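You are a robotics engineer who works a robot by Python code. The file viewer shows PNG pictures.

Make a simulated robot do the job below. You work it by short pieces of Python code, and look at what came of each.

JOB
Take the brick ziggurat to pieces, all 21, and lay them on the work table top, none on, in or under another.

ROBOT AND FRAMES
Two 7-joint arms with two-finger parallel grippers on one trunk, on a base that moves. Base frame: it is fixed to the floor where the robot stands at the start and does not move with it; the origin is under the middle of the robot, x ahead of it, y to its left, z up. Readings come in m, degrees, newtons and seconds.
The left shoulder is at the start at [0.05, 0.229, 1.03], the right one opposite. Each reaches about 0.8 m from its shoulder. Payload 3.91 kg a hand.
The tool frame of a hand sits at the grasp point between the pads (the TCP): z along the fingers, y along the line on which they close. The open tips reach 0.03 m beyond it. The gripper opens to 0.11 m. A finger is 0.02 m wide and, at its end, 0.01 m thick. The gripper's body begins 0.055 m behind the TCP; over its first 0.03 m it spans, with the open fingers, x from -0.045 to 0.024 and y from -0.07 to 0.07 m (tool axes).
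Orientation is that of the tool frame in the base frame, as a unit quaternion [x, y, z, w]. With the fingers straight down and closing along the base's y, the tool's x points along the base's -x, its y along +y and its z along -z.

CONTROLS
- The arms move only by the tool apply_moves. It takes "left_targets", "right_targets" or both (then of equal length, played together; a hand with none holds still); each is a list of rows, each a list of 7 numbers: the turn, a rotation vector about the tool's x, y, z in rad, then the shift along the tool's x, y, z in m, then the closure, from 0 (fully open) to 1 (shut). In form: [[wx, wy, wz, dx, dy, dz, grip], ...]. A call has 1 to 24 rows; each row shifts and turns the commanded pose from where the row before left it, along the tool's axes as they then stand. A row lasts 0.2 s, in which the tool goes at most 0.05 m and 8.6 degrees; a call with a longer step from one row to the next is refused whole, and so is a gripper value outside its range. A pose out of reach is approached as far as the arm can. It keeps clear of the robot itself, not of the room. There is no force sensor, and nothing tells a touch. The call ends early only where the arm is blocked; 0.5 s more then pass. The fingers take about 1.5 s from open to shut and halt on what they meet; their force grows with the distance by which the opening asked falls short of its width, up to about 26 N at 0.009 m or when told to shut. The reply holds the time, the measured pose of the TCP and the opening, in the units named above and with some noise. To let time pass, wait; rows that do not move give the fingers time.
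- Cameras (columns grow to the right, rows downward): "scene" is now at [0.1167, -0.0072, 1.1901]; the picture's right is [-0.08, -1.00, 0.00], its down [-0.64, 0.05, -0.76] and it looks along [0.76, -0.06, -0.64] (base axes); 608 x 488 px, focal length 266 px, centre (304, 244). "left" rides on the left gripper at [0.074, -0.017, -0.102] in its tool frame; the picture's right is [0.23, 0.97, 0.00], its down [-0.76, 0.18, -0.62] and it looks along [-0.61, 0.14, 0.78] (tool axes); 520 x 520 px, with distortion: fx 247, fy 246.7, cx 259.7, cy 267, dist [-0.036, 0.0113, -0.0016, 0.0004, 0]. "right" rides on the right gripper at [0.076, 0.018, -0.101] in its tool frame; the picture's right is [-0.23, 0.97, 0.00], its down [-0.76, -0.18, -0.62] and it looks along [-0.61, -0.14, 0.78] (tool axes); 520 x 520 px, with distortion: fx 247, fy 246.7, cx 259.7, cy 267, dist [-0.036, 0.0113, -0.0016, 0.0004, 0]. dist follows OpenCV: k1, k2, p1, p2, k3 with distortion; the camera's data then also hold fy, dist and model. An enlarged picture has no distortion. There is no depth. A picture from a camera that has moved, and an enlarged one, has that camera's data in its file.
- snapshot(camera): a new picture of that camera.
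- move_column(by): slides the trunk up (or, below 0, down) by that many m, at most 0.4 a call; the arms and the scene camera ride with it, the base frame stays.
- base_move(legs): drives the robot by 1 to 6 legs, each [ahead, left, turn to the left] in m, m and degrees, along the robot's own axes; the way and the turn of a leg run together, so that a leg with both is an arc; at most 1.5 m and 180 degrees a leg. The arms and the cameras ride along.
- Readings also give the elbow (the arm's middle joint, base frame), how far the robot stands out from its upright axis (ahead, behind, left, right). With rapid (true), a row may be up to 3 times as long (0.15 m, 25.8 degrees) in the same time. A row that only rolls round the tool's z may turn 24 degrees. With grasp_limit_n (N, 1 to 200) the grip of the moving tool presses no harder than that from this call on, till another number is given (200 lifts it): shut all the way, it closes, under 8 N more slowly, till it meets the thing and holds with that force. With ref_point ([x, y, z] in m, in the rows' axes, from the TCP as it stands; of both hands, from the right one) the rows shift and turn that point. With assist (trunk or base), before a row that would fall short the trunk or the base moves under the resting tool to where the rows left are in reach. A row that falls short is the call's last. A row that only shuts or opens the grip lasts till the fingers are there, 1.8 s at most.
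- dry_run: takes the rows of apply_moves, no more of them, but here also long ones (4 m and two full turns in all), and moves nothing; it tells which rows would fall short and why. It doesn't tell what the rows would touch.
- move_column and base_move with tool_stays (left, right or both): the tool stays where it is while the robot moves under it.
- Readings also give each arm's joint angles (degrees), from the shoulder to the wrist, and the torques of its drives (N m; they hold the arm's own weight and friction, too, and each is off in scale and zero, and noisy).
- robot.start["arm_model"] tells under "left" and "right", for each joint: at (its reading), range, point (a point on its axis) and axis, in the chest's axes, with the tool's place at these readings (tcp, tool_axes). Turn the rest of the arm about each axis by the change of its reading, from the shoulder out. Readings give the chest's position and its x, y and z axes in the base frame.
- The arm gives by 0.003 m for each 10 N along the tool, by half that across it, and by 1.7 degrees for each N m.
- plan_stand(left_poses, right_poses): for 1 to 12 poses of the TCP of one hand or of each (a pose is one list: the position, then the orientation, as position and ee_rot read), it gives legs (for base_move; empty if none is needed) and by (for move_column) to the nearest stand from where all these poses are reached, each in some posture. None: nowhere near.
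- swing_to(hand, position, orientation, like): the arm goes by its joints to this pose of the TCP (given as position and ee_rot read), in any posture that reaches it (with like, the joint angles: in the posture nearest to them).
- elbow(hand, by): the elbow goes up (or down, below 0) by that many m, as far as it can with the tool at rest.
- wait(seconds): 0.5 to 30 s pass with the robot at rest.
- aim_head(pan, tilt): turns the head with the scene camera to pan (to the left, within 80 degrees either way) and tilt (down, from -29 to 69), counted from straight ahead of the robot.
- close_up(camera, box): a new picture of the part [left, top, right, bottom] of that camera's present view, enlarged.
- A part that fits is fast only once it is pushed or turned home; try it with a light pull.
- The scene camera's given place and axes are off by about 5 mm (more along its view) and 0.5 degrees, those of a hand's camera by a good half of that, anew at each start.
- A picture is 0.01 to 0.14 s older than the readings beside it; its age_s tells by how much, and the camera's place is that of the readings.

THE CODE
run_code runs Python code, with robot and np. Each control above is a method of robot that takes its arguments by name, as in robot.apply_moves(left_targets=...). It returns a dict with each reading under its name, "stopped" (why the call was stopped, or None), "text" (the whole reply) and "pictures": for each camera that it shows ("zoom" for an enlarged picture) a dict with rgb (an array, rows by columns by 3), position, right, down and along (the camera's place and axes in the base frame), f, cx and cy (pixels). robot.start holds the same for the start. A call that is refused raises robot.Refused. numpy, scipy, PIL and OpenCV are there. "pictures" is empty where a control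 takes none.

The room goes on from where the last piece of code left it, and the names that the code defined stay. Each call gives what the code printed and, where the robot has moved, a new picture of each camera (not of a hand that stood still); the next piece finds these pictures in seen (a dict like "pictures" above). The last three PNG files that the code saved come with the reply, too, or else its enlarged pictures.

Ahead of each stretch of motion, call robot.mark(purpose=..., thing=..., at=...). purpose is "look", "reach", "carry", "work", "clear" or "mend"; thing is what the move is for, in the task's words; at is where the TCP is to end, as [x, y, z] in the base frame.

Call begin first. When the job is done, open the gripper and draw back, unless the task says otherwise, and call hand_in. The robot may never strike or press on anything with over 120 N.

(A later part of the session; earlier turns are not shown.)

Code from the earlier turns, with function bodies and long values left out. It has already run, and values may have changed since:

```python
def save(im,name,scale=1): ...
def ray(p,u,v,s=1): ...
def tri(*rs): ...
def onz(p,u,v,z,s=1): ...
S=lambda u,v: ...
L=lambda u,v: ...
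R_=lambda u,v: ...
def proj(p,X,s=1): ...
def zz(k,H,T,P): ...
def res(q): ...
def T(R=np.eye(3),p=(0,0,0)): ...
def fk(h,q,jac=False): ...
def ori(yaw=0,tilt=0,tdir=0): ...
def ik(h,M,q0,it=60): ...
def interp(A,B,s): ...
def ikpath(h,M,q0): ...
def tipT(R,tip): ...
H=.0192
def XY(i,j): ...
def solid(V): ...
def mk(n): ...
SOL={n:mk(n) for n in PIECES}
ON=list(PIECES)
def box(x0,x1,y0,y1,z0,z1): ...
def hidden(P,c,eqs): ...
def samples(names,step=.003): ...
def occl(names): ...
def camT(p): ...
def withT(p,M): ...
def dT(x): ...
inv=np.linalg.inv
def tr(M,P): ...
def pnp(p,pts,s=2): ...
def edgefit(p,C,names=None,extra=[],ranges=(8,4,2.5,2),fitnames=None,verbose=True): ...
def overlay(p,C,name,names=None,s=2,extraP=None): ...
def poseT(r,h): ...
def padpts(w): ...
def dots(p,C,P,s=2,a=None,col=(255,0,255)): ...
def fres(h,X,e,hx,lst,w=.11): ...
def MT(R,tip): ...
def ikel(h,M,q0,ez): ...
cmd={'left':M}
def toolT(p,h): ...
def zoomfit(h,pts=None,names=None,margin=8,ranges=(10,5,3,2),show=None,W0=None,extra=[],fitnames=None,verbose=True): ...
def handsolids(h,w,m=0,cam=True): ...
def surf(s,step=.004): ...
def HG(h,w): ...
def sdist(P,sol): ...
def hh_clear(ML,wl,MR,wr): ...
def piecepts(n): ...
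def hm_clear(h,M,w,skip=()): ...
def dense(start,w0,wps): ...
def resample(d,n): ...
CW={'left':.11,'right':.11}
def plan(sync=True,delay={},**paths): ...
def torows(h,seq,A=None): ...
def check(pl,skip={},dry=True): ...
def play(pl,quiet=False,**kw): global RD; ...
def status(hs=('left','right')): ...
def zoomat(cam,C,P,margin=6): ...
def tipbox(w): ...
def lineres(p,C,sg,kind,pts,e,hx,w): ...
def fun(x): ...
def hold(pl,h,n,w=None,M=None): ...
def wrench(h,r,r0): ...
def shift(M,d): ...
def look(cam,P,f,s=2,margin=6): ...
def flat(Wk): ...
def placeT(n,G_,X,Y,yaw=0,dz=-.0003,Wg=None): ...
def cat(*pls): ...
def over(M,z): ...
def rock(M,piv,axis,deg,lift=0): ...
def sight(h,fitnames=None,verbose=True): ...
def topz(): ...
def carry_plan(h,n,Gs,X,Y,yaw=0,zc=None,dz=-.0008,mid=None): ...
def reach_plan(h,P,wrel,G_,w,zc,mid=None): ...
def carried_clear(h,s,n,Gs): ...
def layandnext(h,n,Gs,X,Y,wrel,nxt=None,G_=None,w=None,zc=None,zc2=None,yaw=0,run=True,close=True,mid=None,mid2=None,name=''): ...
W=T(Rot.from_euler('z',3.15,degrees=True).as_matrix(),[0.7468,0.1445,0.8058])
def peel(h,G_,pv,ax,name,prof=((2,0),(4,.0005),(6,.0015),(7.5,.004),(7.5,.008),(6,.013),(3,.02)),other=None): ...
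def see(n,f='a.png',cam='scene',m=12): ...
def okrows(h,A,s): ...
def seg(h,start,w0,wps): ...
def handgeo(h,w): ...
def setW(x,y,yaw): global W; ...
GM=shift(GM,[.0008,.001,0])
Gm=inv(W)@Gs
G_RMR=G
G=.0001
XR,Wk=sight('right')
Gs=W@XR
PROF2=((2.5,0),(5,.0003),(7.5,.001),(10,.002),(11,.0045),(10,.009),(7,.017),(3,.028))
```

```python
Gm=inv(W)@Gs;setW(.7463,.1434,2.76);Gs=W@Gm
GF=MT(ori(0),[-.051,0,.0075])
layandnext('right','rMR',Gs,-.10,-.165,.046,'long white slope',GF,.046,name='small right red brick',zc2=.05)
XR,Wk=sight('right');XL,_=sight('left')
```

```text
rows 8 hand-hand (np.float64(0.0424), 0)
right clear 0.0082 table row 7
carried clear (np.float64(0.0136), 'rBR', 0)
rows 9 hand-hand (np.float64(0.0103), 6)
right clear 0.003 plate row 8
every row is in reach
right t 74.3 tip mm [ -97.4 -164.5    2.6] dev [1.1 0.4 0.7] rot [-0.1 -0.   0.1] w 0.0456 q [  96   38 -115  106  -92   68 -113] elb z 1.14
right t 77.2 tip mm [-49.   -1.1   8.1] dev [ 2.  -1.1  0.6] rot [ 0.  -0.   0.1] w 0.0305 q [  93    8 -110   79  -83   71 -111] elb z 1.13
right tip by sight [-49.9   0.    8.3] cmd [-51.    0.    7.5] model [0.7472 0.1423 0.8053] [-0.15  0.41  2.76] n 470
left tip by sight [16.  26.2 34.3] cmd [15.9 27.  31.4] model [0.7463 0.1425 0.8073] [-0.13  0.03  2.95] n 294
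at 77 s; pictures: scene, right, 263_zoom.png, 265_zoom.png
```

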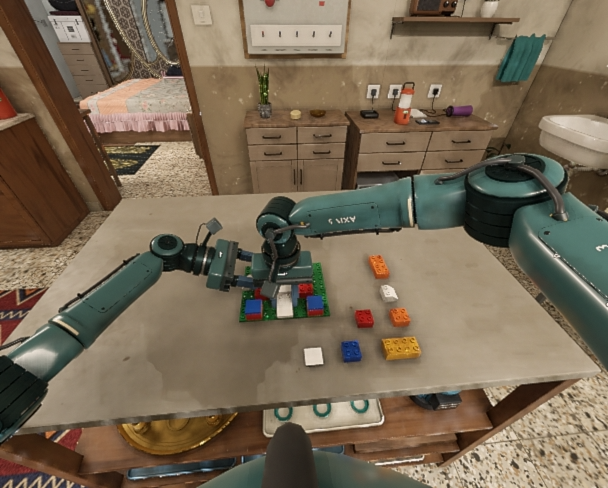

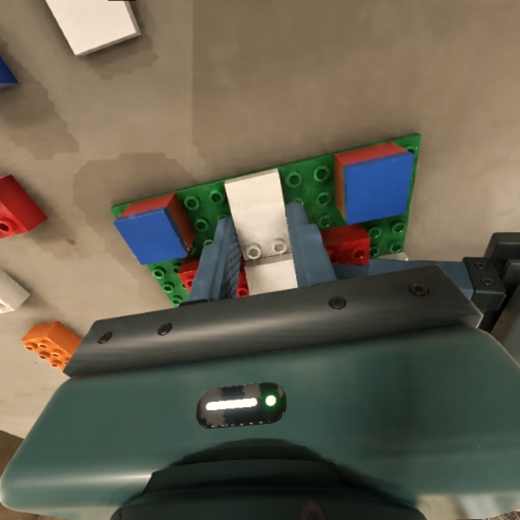

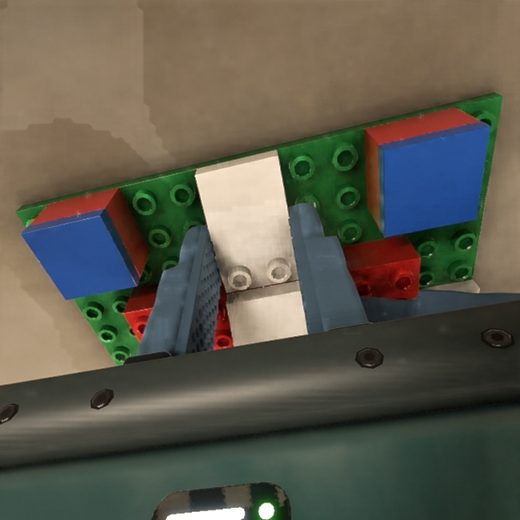

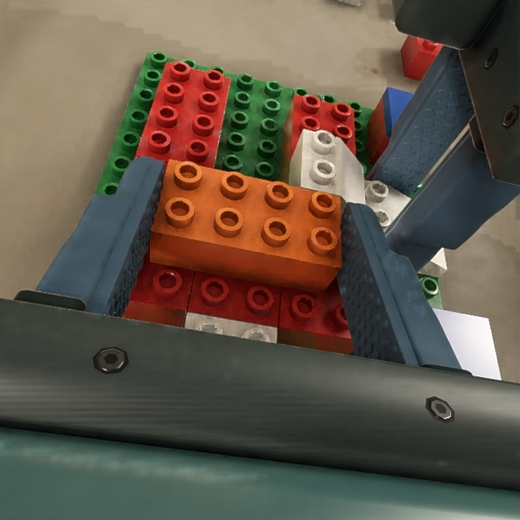

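```python
def peel(h,G_,pv,ax,name,prof,away=(0,0,0),other=None):
    s=[(shift(rock(G_,pv,ax,a,l),np.array(away)*np.clip((l-.008)/.02,0,1)),0) for a,l in prof];pl={h:s}
    if other: pl[other[0]]=[(other[1],CW[other[0]])]*len(s)
    robot.mark(purpose="work",thing=name,at=s[-1][0][:3,3].tolist());play(pl)
Gs=W@XR
peel('right',GF,[0,-.016,0],[1,0,0],'long white slope',PROF2,away=(-.006,0,0))
ON.remove('sF');XL,Wk=sight('left');sight('right');
look('left',SOL['sF']['V']+[0,0,.015],'a.png',margin=40);
```

```text
right t 79.3 tip mm [-56.2  -1.7  36.2] dev [ 0.8 -1.3 -0.1] rot [-0.1  0.2  0. ] w 0.0305 q [  95   11 -108   84  -82   71 -110] elb z 1.14
left tip by sight [16.  26.5 34.6] cmd [15.9 27.  31.4] model [0.7465 0.1432 0.8063] [-0.22 -0.21  2.81] n 293
right tip by sight [-57.7  -0.1  35.8] cmd [-57.   -0.4  36.3] model [0.7476 0.1418 0.8058] [-0.11  0.47  2.81] n 441
at 79 s; pictures: scene, right, a.png
```

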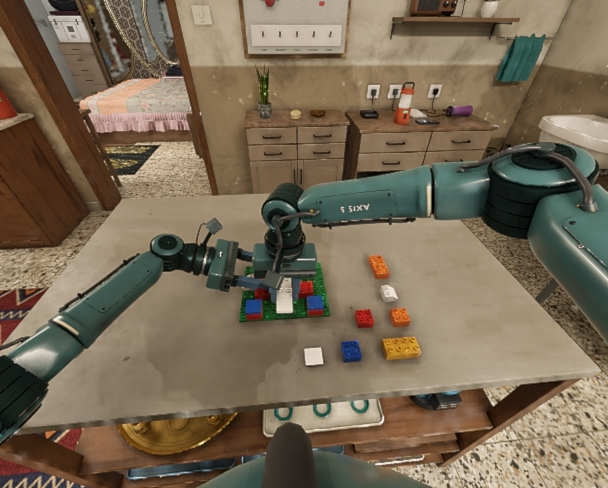

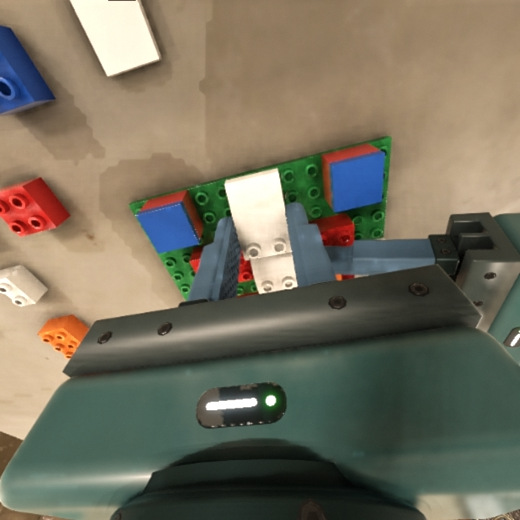

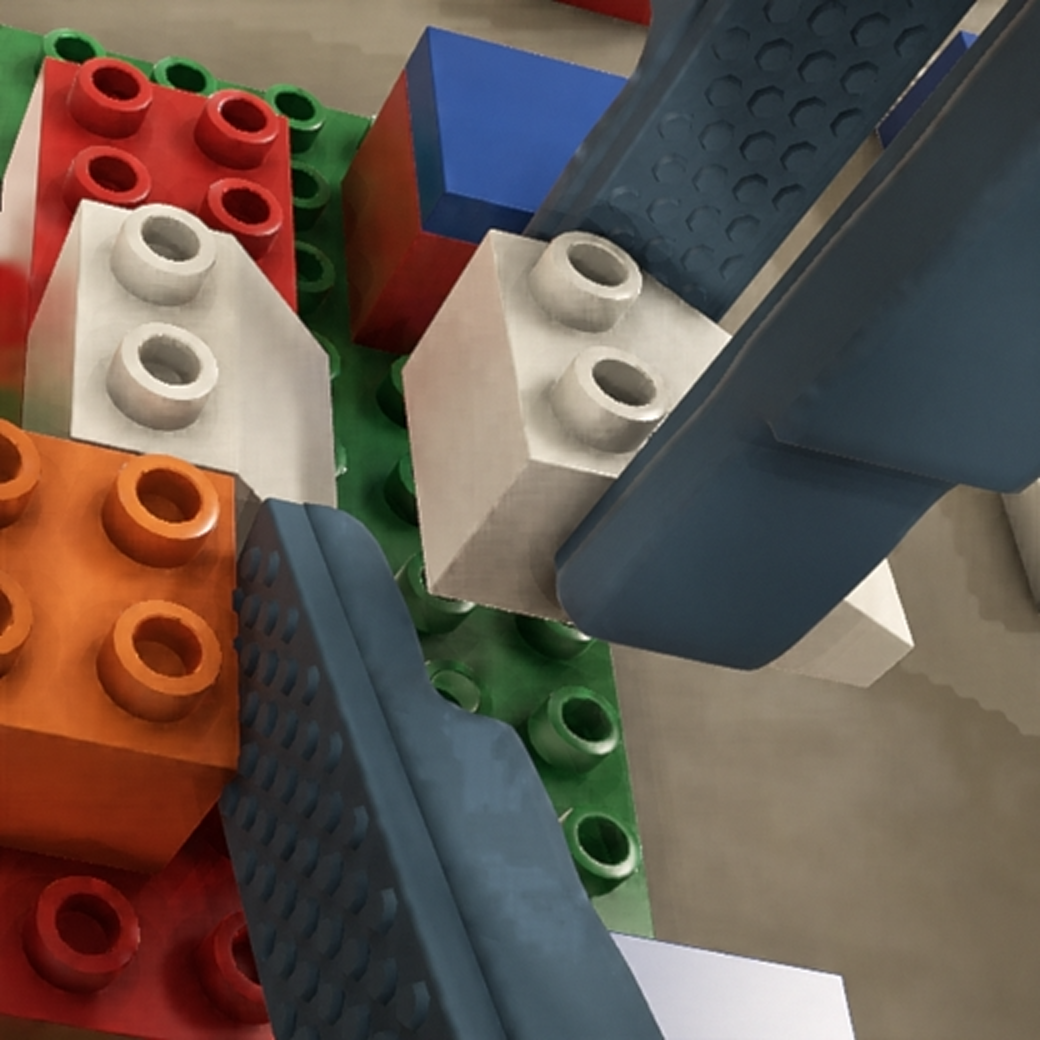

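```python
GT=MT(ori(0),[-.0645,-.064,H+.0015])
layandnext('right','sF',Gs,-.16,.02,.046,'right blue tile',GT,.044,name='long white slope',zc=.04,zc2=.055,close=False)
XR,Wk=sight('right');XL,_=sight('left');look('left',SOL['tiR']['V'],'a.png',margin=25);
```

```text
rows 6 hand-hand (np.float64(0.0318), 0)
right clear 0.0074 table row 5
carried clear (np.float64(0.0218), 'twL', 1)
rows 8 hand-hand (np.float64(0.0383), 6)
right clear 0.0061 tiR row 6
every row is in reach
right t 81.0 tip mm [-156.4   19.6    2.3] dev [-1.5 -0.   1.2] rot [ 0.   0.  -0.2] w 0.0455 q [  94    8 -112  100  -91   68  -88] elb z 1.14
right t 83.1 tip mm [-63.3 -65.6  22.6] dev [ 1.2 -1.6  1.9] rot [ 0.  -0.1  0.1] w 0.0437 q [  95   20 -111   91  -85   70 -110] elb z 1.15
right tip by sight [-64.  -65.8  21.7] cmd [-64.5 -64.   20.7] model [0.7467 0.1438 0.8065] [0.11 0.31 2.91] n 404
left tip by sight [16.  26.5 34.7] cmd [15.9 27.  31.4] model [0.7465 0.1433 0.8062] [-0.18 -0.22  2.82] n 302
at 83 s; pictures: scene, right, a.png
```

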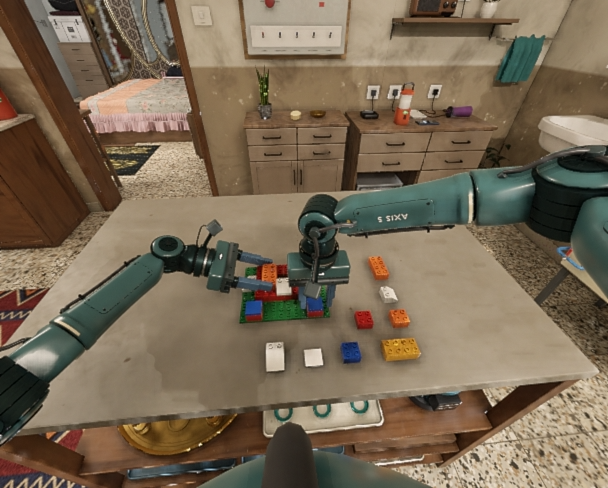

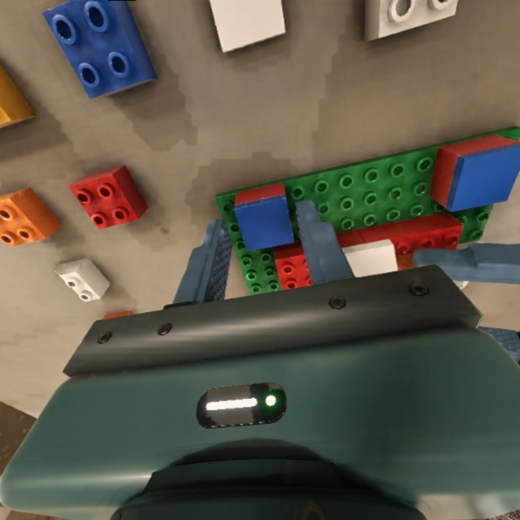

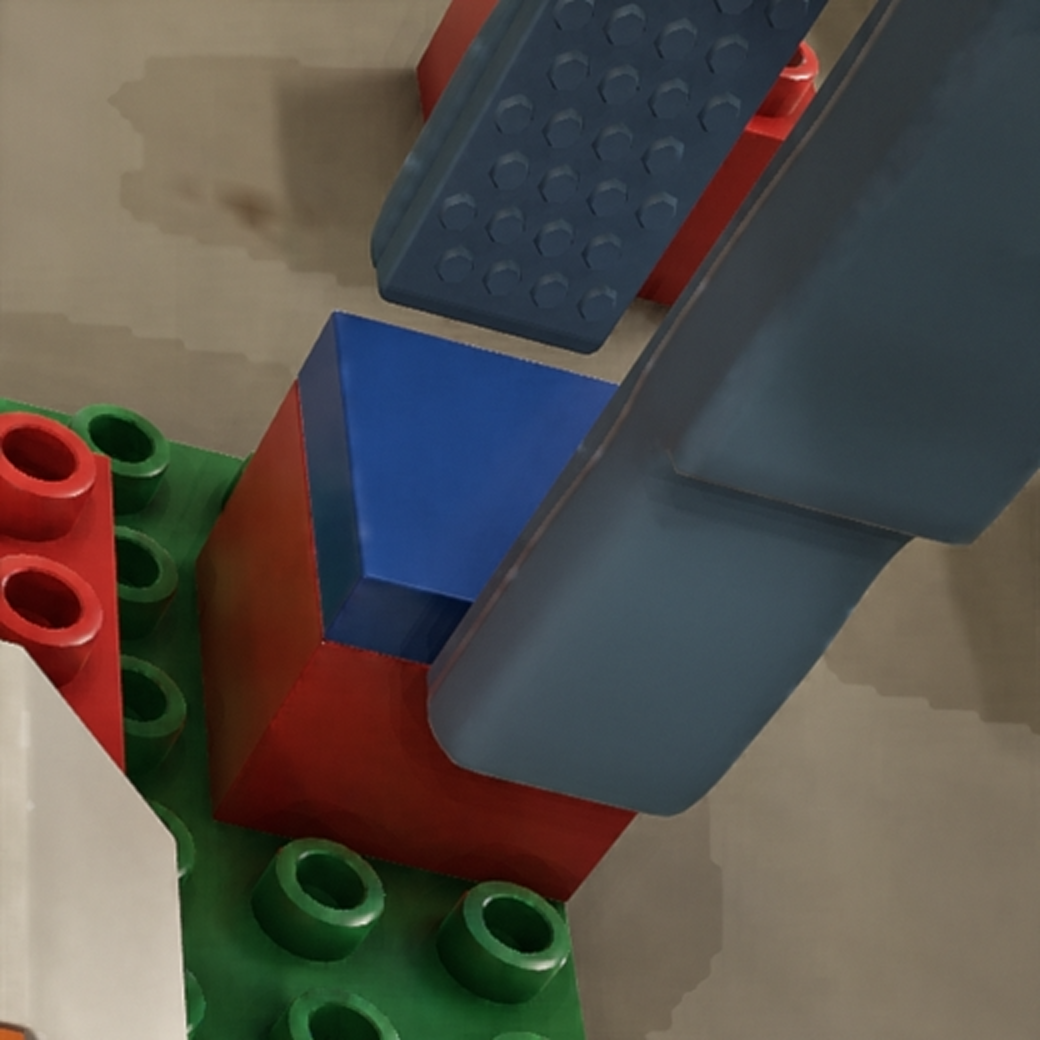

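```python
GT=shift(GT,[0,.0018,-.0014])
robot.mark(purpose="reach",thing='right blue tile',at=GT[:3,3].tolist())
play({'right':[(GT,.04),(GT,0)]});XR,Wk=sight('right');Gs=W@XR
if tr(XR,[0,0,.03])[2]>H+.0003:
    robot.mark(purpose="work",thing='right blue tile',at=shift(GT,[0,0,.003])[:3,3].tolist())
    play({'right':[(shift(rock(GT,[0,-.08,H],[1,0,0],a,l),[0,b,0]),0) for a,l,b in ((2,0,.0003),(4,.0002,.0006),(6,.0005,.0008),(8,.001,.0008))]})
look('left',SOL['tiR']['V'],'a.png',margin=25);look('right',np.vstack([SOL['tiR']['V'],SOL['twR']['V']]),'b.png',margin=15);
```

```text
right t 83.7 tip mm [-63.7 -65.3  19.4] dev [ 0.8 -3.1  0.1] rot [-0.1 -0.1 -0.1] w 0.0307 q [  95   20 -111   91  -86   70 -110] elb z 1.14
right tip by sight [-63.6 -64.2  19. ] cmd [-64.5 -62.2  19.3] model [0.7463 0.1421 0.8053] [-0.26  0.5   2.69] n 381
at 84 s; pictures: scene, right, a.png, b.png
```

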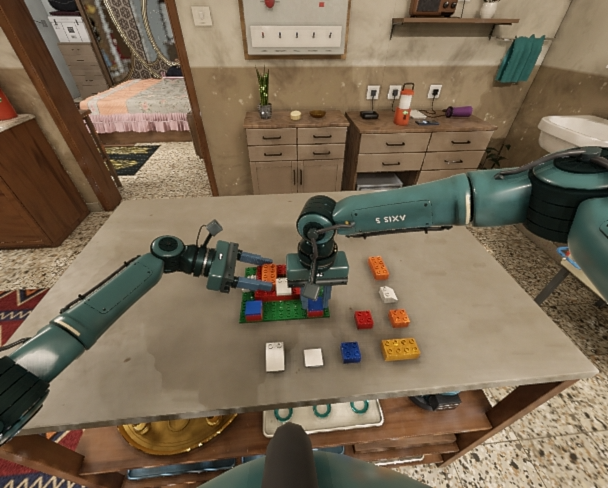

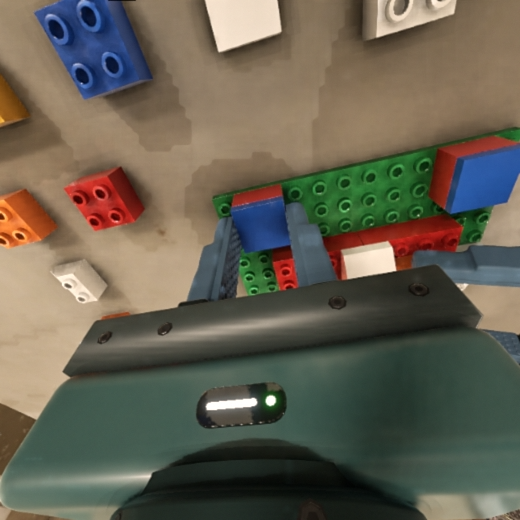

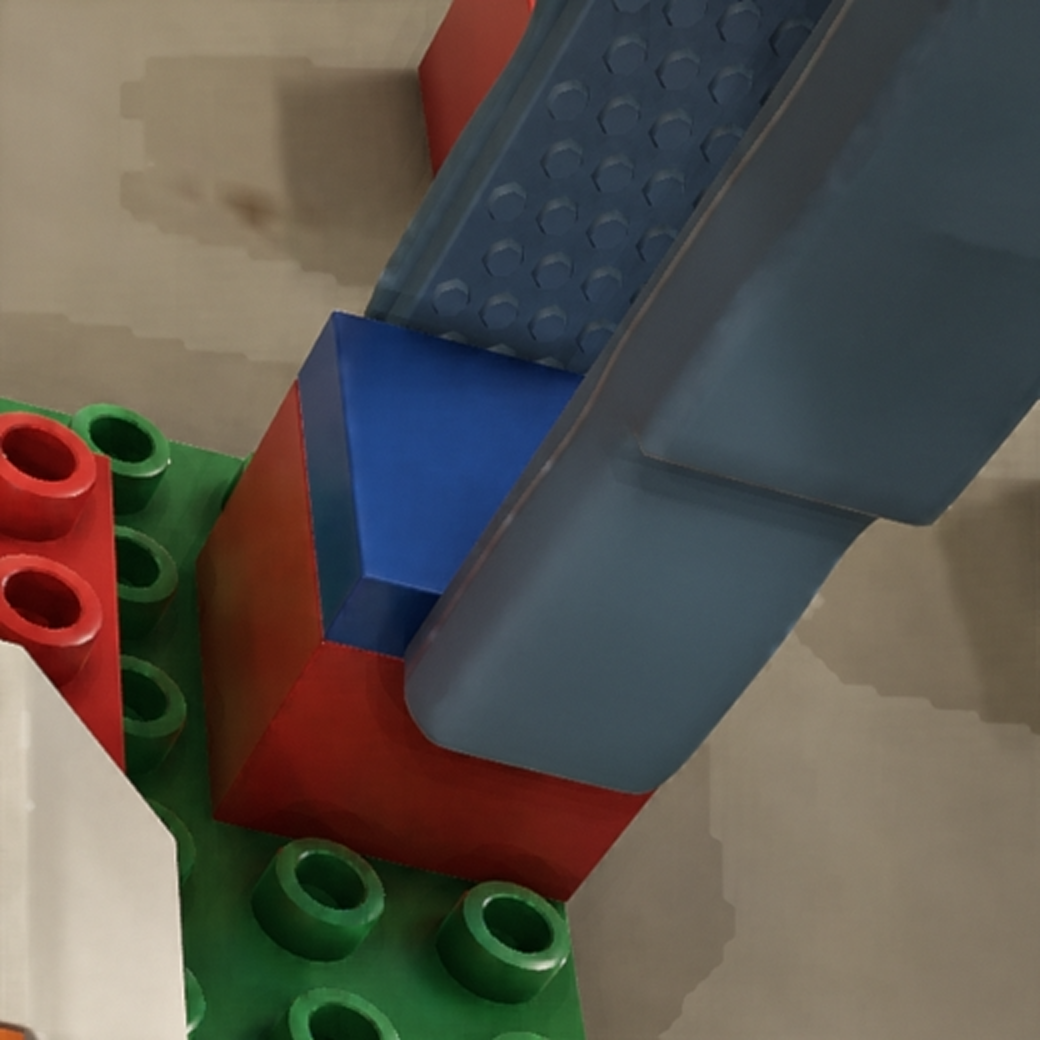

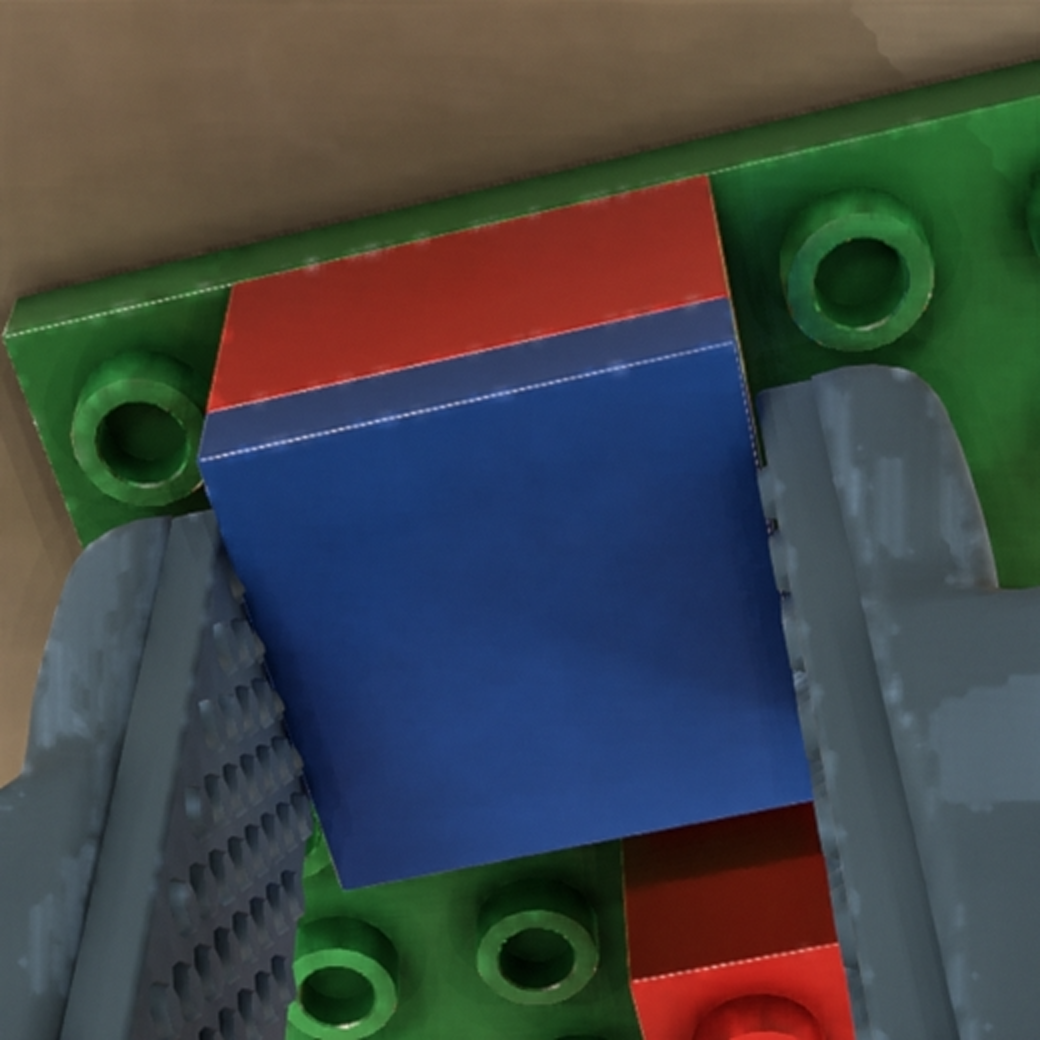

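```python
GT=shift(GT,[0,-.0008,.0016])
robot.mark(purpose="reach",thing='right blue tile',at=GT[:3,3].tolist())
play({'right':[(cmd['right'],.036),(GT,.036),(GT,.036)]},quiet=True);XR,Wk=sight('right')
zt=tr(XR,[0,0,.03])[2]
if H+.0005<zt<H+.0028:
    play({'right':[(GT,0)]});XR,Wk=sight('right');Gs=W@XR
    robot.mark(purpose="work",thing='right blue tile',at=shift(GT,[0,0,.003])[:3,3].tolist())
    play({'right':[(shift(rock(GT,[0,-.08,H],[1,0,0],a,l),[0,b,0]),0) for a,l,b in ((2,0,.0002),(4,.0002,.0003),(6,.0005,.0004),(8,.001,.0004))]})
look('left',SOL['tiR']['V'],'a.png',margin=25);look('right',np.vstack([SOL['tiR']['V'],SOL['twR']['V']]),'b.png',margin=15);
```

```text
right tip by sight [-64.  -64.2  20.2] cmd [-64.5 -63.   20.9] model [0.748  0.1428 0.8059] [-0.23  0.55  2.79] n 398
right t 85.4 tip mm [-63.8 -65.1  21.7] dev [ 0.7 -2.1  0.8] rot [-0.2 -0.1 -0.1] w 0.0309 q [  95   20 -111   91  -86   70 -110] elb z 1.14
right tip by sight [-64.5 -64.2  20.2] cmd [-64.5 -63.   20.9] model [0.747  0.1423 0.8063] [-0.39  0.49  2.74] n 403
right t 86.5 tip mm [-63.9 -64.4  23.9] dev [ 0.6 -1.4 -0.4] rot [-0.4 -0.1 -0.1] w 0.0308 q [  93   25 -110   94  -86   64 -113] elb z 1.14
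at 87 s; pictures: scene, right, a.png, b.png
```

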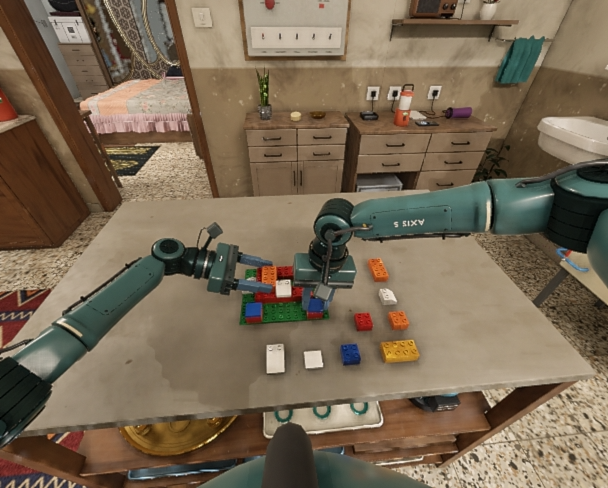

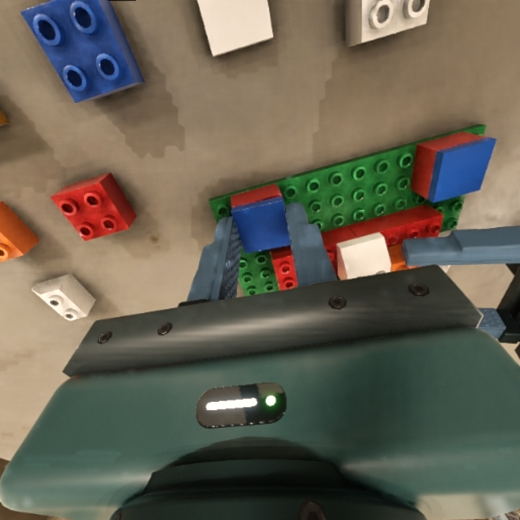

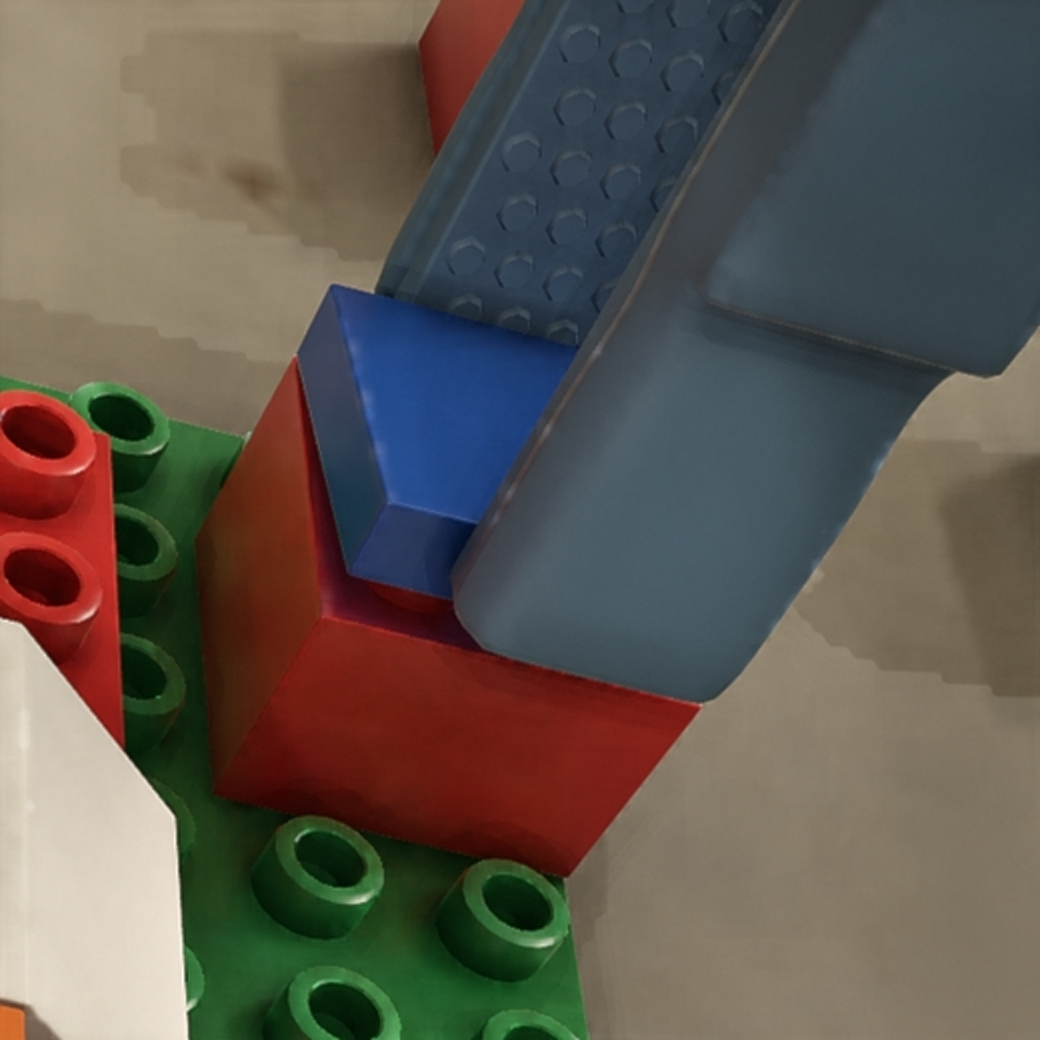

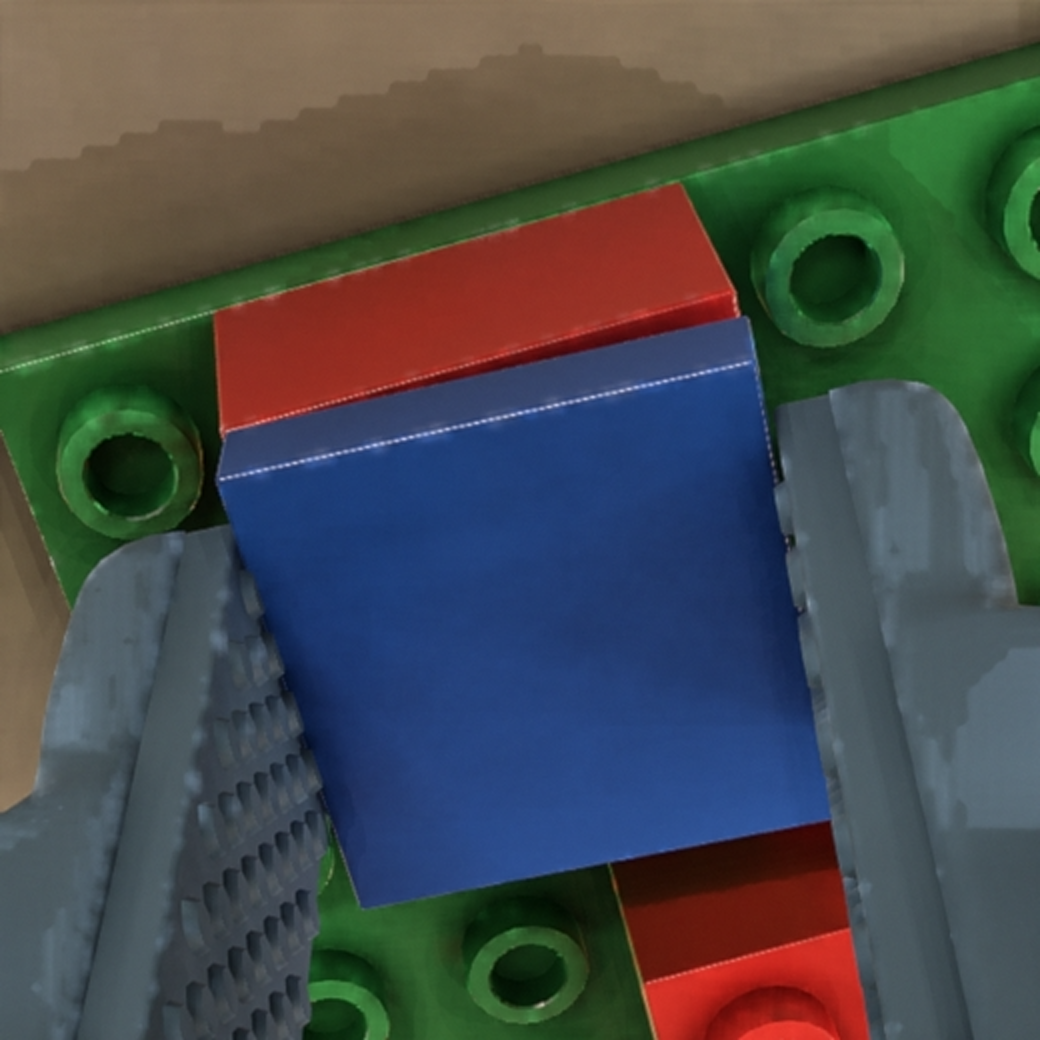

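```python
peel('right',GT,[0,-.08,H],[1,0,0],'right blue tile',((10.5,.002),(12,.0045),(11,.009),(7,.016),(3,.024)))
ON.remove('tiR');XL,Wk=sight('left');sight('right');look('left',np.vstack([SOL['tiR']['V']+[0,0,.025],SOL['twR']['V']]),'a.png',margin=15);
```

```text
right t 88.0 tip mm [-64.4 -62.4  45.4] dev [ 0.1  0.7 -0.3] rot [-0.   0.2  0. ] w 0.0308 q [  96   22 -109   93  -84   70 -111] elb z 1.16
left tip by sight [16.  26.6 34.7] cmd [15.9 27.  31.4] model [0.7474 0.1428 0.8078] [-0.24 -0.26  2.84] n 305
right tip by sight [-65.7 -62.8  45.5] cmd [-64.5 -63.1  45.8] model [0.7475 0.1436 0.8052] [-0.26  0.2   2.71] n 399
at 88 s; pictures: scene, right, a.png
```

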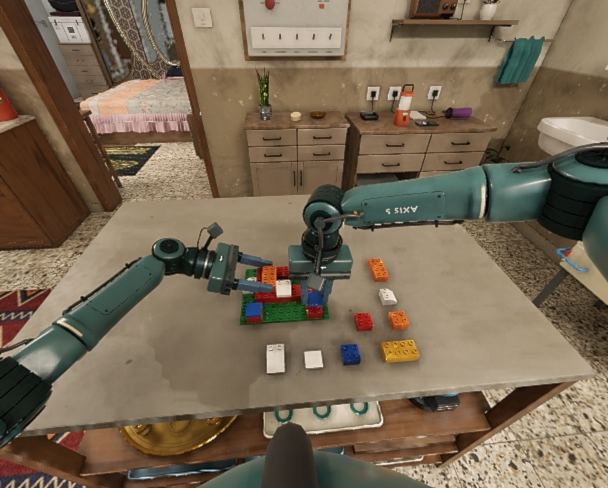

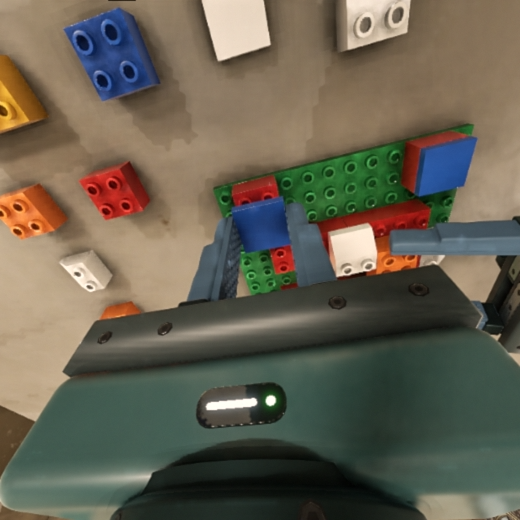

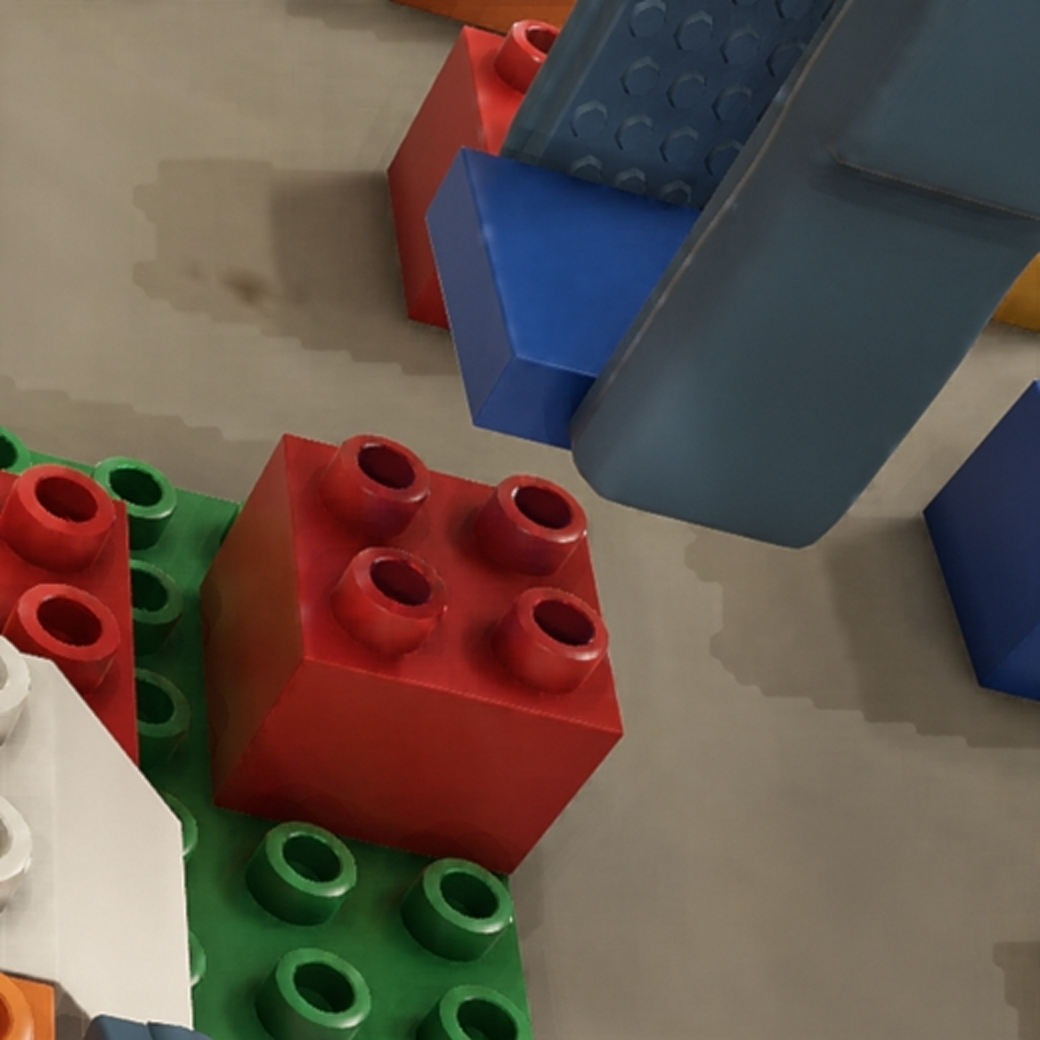

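```python
Gm=inv(W)@Gs;setW(.7470,.1431,2.78);Gs=W@Gm
GW=MT(ori(0),[-.0645,-.0635,.0075])
layandnext('right','tiR',Gs,-.165,.09,.046,'right tower brick',GW,.046,name='right blue tile',zc=.05,zc2=.05)
XR,Wk=sight('right');XL,_=sight('left')
```

```text
rows 9 hand-hand (np.float64(0.038), 0)
right clear 0.0001 table row 8
carried clear (np.float64(0.0233), 'twR', 0)
rows 9 hand-hand (np.float64(0.0373), 7)
right clear 0.003 plate row 8
every row is in reach
right t 90.3 tip mm [-167.1   88.5   -5.1] dev [ 0.9 -1.2  1. ] rot [-0.2 -0.1 -0. ] w 0.0459 q [  92   -5 -112   90  -88   68  -86] elb z 1.13
right t 93.1 tip mm [-63.8 -64.4   9.1] dev [ 0.7 -0.9  1.6] rot [-0.1  0.1  0.1] w 0.0304 q [  93   19 -112   90  -87   69 -110] elb z 1.14
right tip by sight [-64.7 -64.2   7.4] cmd [-64.5 -63.5   7.5] model [0.7478 0.1429 0.8071] [-0.28  0.18  2.83] n 334
left tip by sight [16.  26.5 34.7] cmd [15.2 27.3 31.4] model [0.7477 0.144  0.8062] [-0.09 -0.33  2.87] n 276
at 93 s; pictures: scene, right, 333_zoom.png, 335_zoom.png
```

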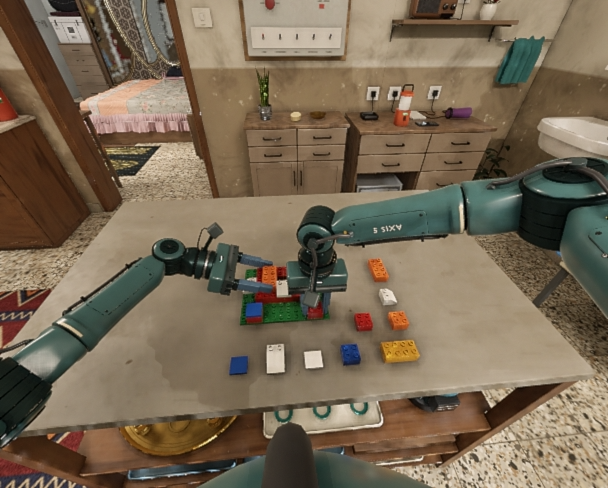

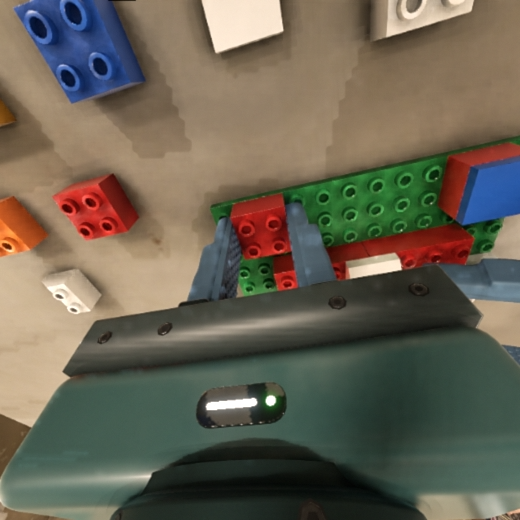

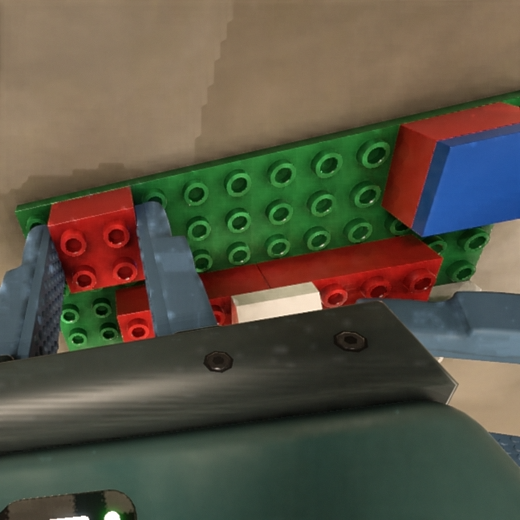

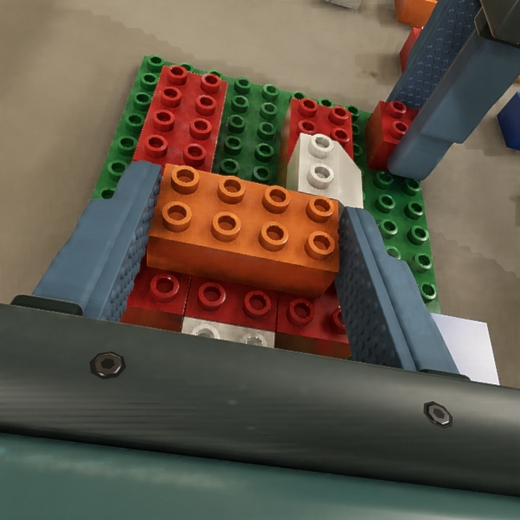

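```python
Gs=W@XR
peel('right',GW,[0,-.08,0],[1,0,0],'right tower brick',PROF2)
ON.remove('twR');XL,Wk=sight('left');sight('right');look('left',np.vstack([SOL['twR']['V']+[0,0,.025],SOL['twR']['V']]),'a.png',margin=25);
```

```text
right t 95.2 tip mm [-65.7 -65.1  35.9] dev [-1.2 -1.2 -0.4] rot [-0.3 -0.2  0.1] w 0.0304 q [  95   22 -109   93  -86   70 -111] elb z 1.15
left tip by sight [16.1 26.6 34.7] cmd [15.2 27.3 31.4] model [0.7476 0.1433 0.8061] [-0.06 -0.38  3.01] n 261
right tip by sight [-65.7 -63.9  35.5] cmd [-64.5 -63.9  36.4] model [0.747  0.1417 0.8059] [-0.41 -0.04  2.81] n 374
at 95 s; pictures: scene, right, a.png
```

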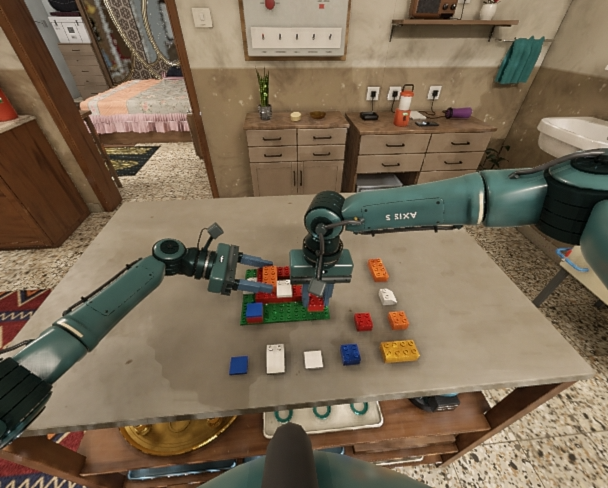

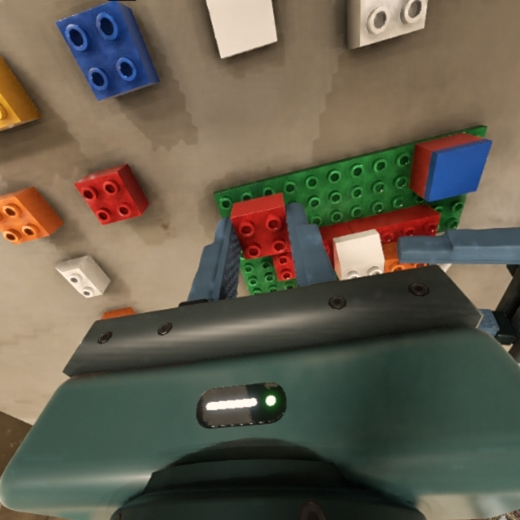

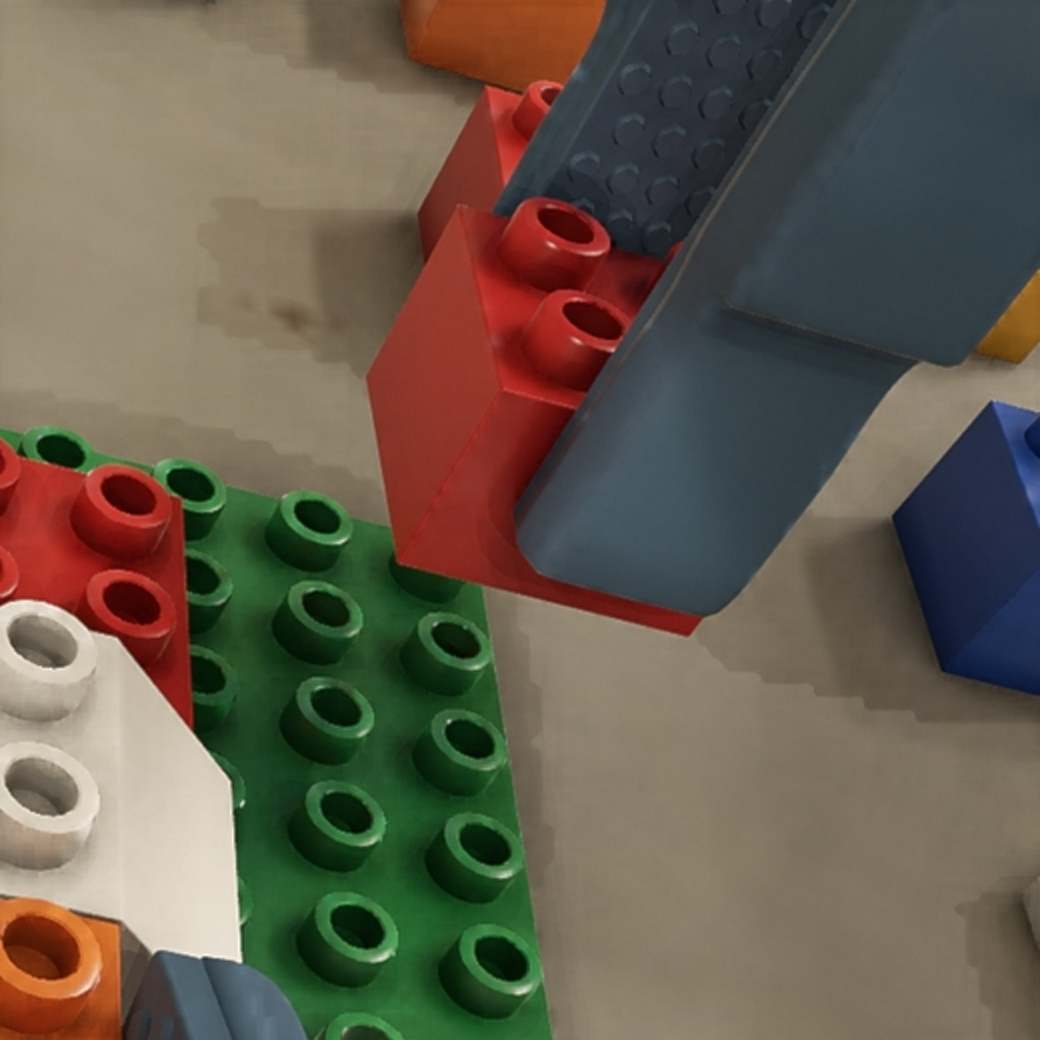

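```python
Gm=inv(W)@Gs;setW(.7473,.1429,2.87);Gs=W@Gm
GBR=MT(ori(-90,6,-90),[.0485,-.032,.008])
layandnext('right','twR',Gs,-.10,-.315,.046,'back right red brick',GBR,.047,name='right tower brick',zc=.05,zc2=.055)
XR,Wk=sight('right');XL,_=sight('left')
```

```text
rows 10 hand-hand (np.float64(0.0569), 0)
right clear 0.0065 table row 9
carried clear (np.float64(0.0191), 'rFR', 0)
rows 17 hand-hand (np.float64(0.0316), 16)
right clear 0.0023 plate row 16
every row is in reach
right t 97.7 tip mm [ -99.2 -314.6   -1.1] dev [ 0.4 -0.4 -1.2] rot [-0.2  0.1 -0. ] w 0.0455 q [  96   60 -118  105  -93   68 -136] elb z 1.14
right t 102.2 tip mm [ 48.5 -33.4   7.9] dev [-0.  -1.4 -0.1] rot [-0.1  0.1  0. ] w 0.0306 q [  89    5 -111   52  -73   69  -46] elb z 1.11
right tip by sight [ 48.1 -33.6   7.5] cmd [ 48.5 -32.    8. ] model [0.7477 0.143  0.8063] [ 0.34 -0.08  2.95] n 358
left tip by sight [16.1 26.6 34.7] cmd [15.  27.5 31.4] model [0.7474 0.1434 0.8061] [-0.13 -0.41  2.99] n 202
at 102 s; pictures: scene, right, 353_zoom.png, 355_zoom.png
```

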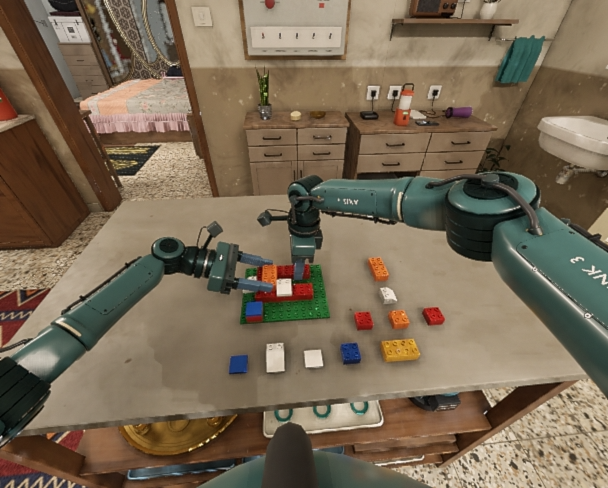

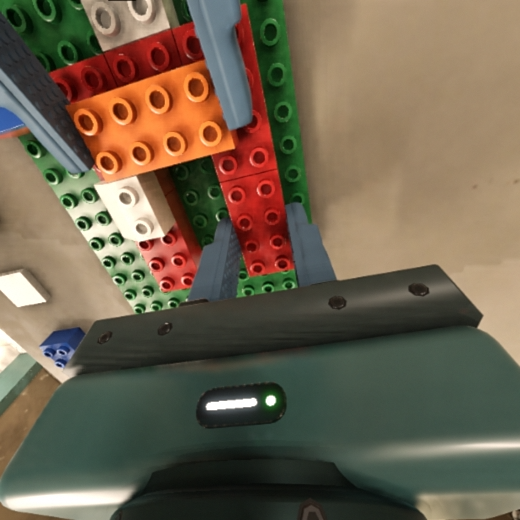

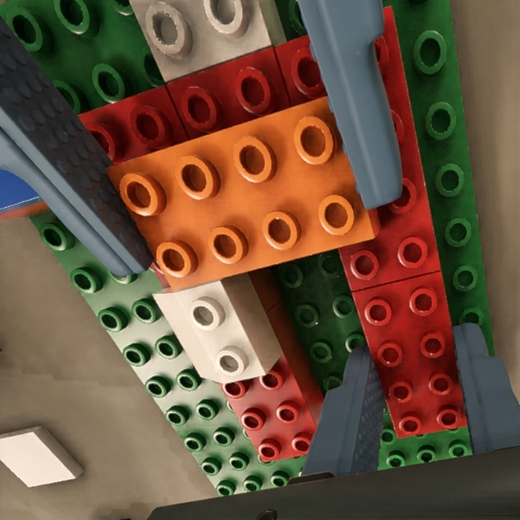

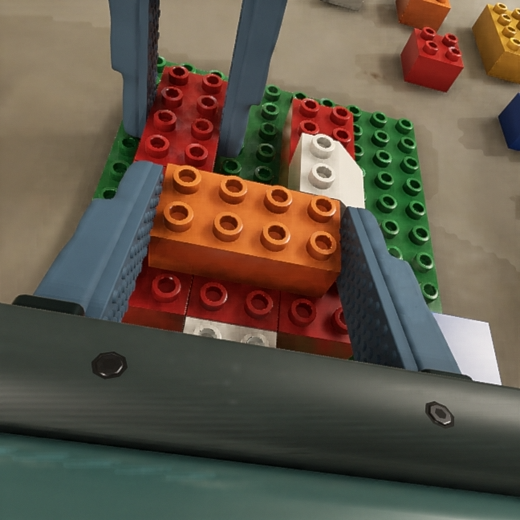

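```python
Gs=W@XR
PROF3=((2.5,0),(5,.0005),(7.5,.0012),(10,.0022),(11.5,.004),(11.5,.007),(10,.011),(7,.018),(3,.028))
peel('right',shift(GBR,[0,-.0005,0]),[.032,0,0],[0,-1,0],'back right red brick',PROF3,away=(0,-.005,0))
ON.remove('rBR');XL,Wk=sight('left');sight('right');look('scene',SOL['plate']['V'],'a.png');
```

```text
right t 104.7 tip mm [ 47.5 -38.4  37.8] dev [-0.6 -0.9  1. ] rot [-0.1 -0.2 -0.3] w 0.0306 q [  93    9 -111   60  -75   68  -42] elb z 1.14
left tip by sight [16.1 26.7 34.8] cmd [15.  27.5 31.4] model [0.7477 0.1438 0.806 ] [-0.13 -0.36  2.9 ] n 198
right tip by sight [ 47.  -39.1  37.4] cmd [ 48.1 -37.5  36.9] model [0.748  0.1438 0.8062] [ 0.11 -0.19  2.71] n 354
at 105 s; pictures: scene, right, a.png
```

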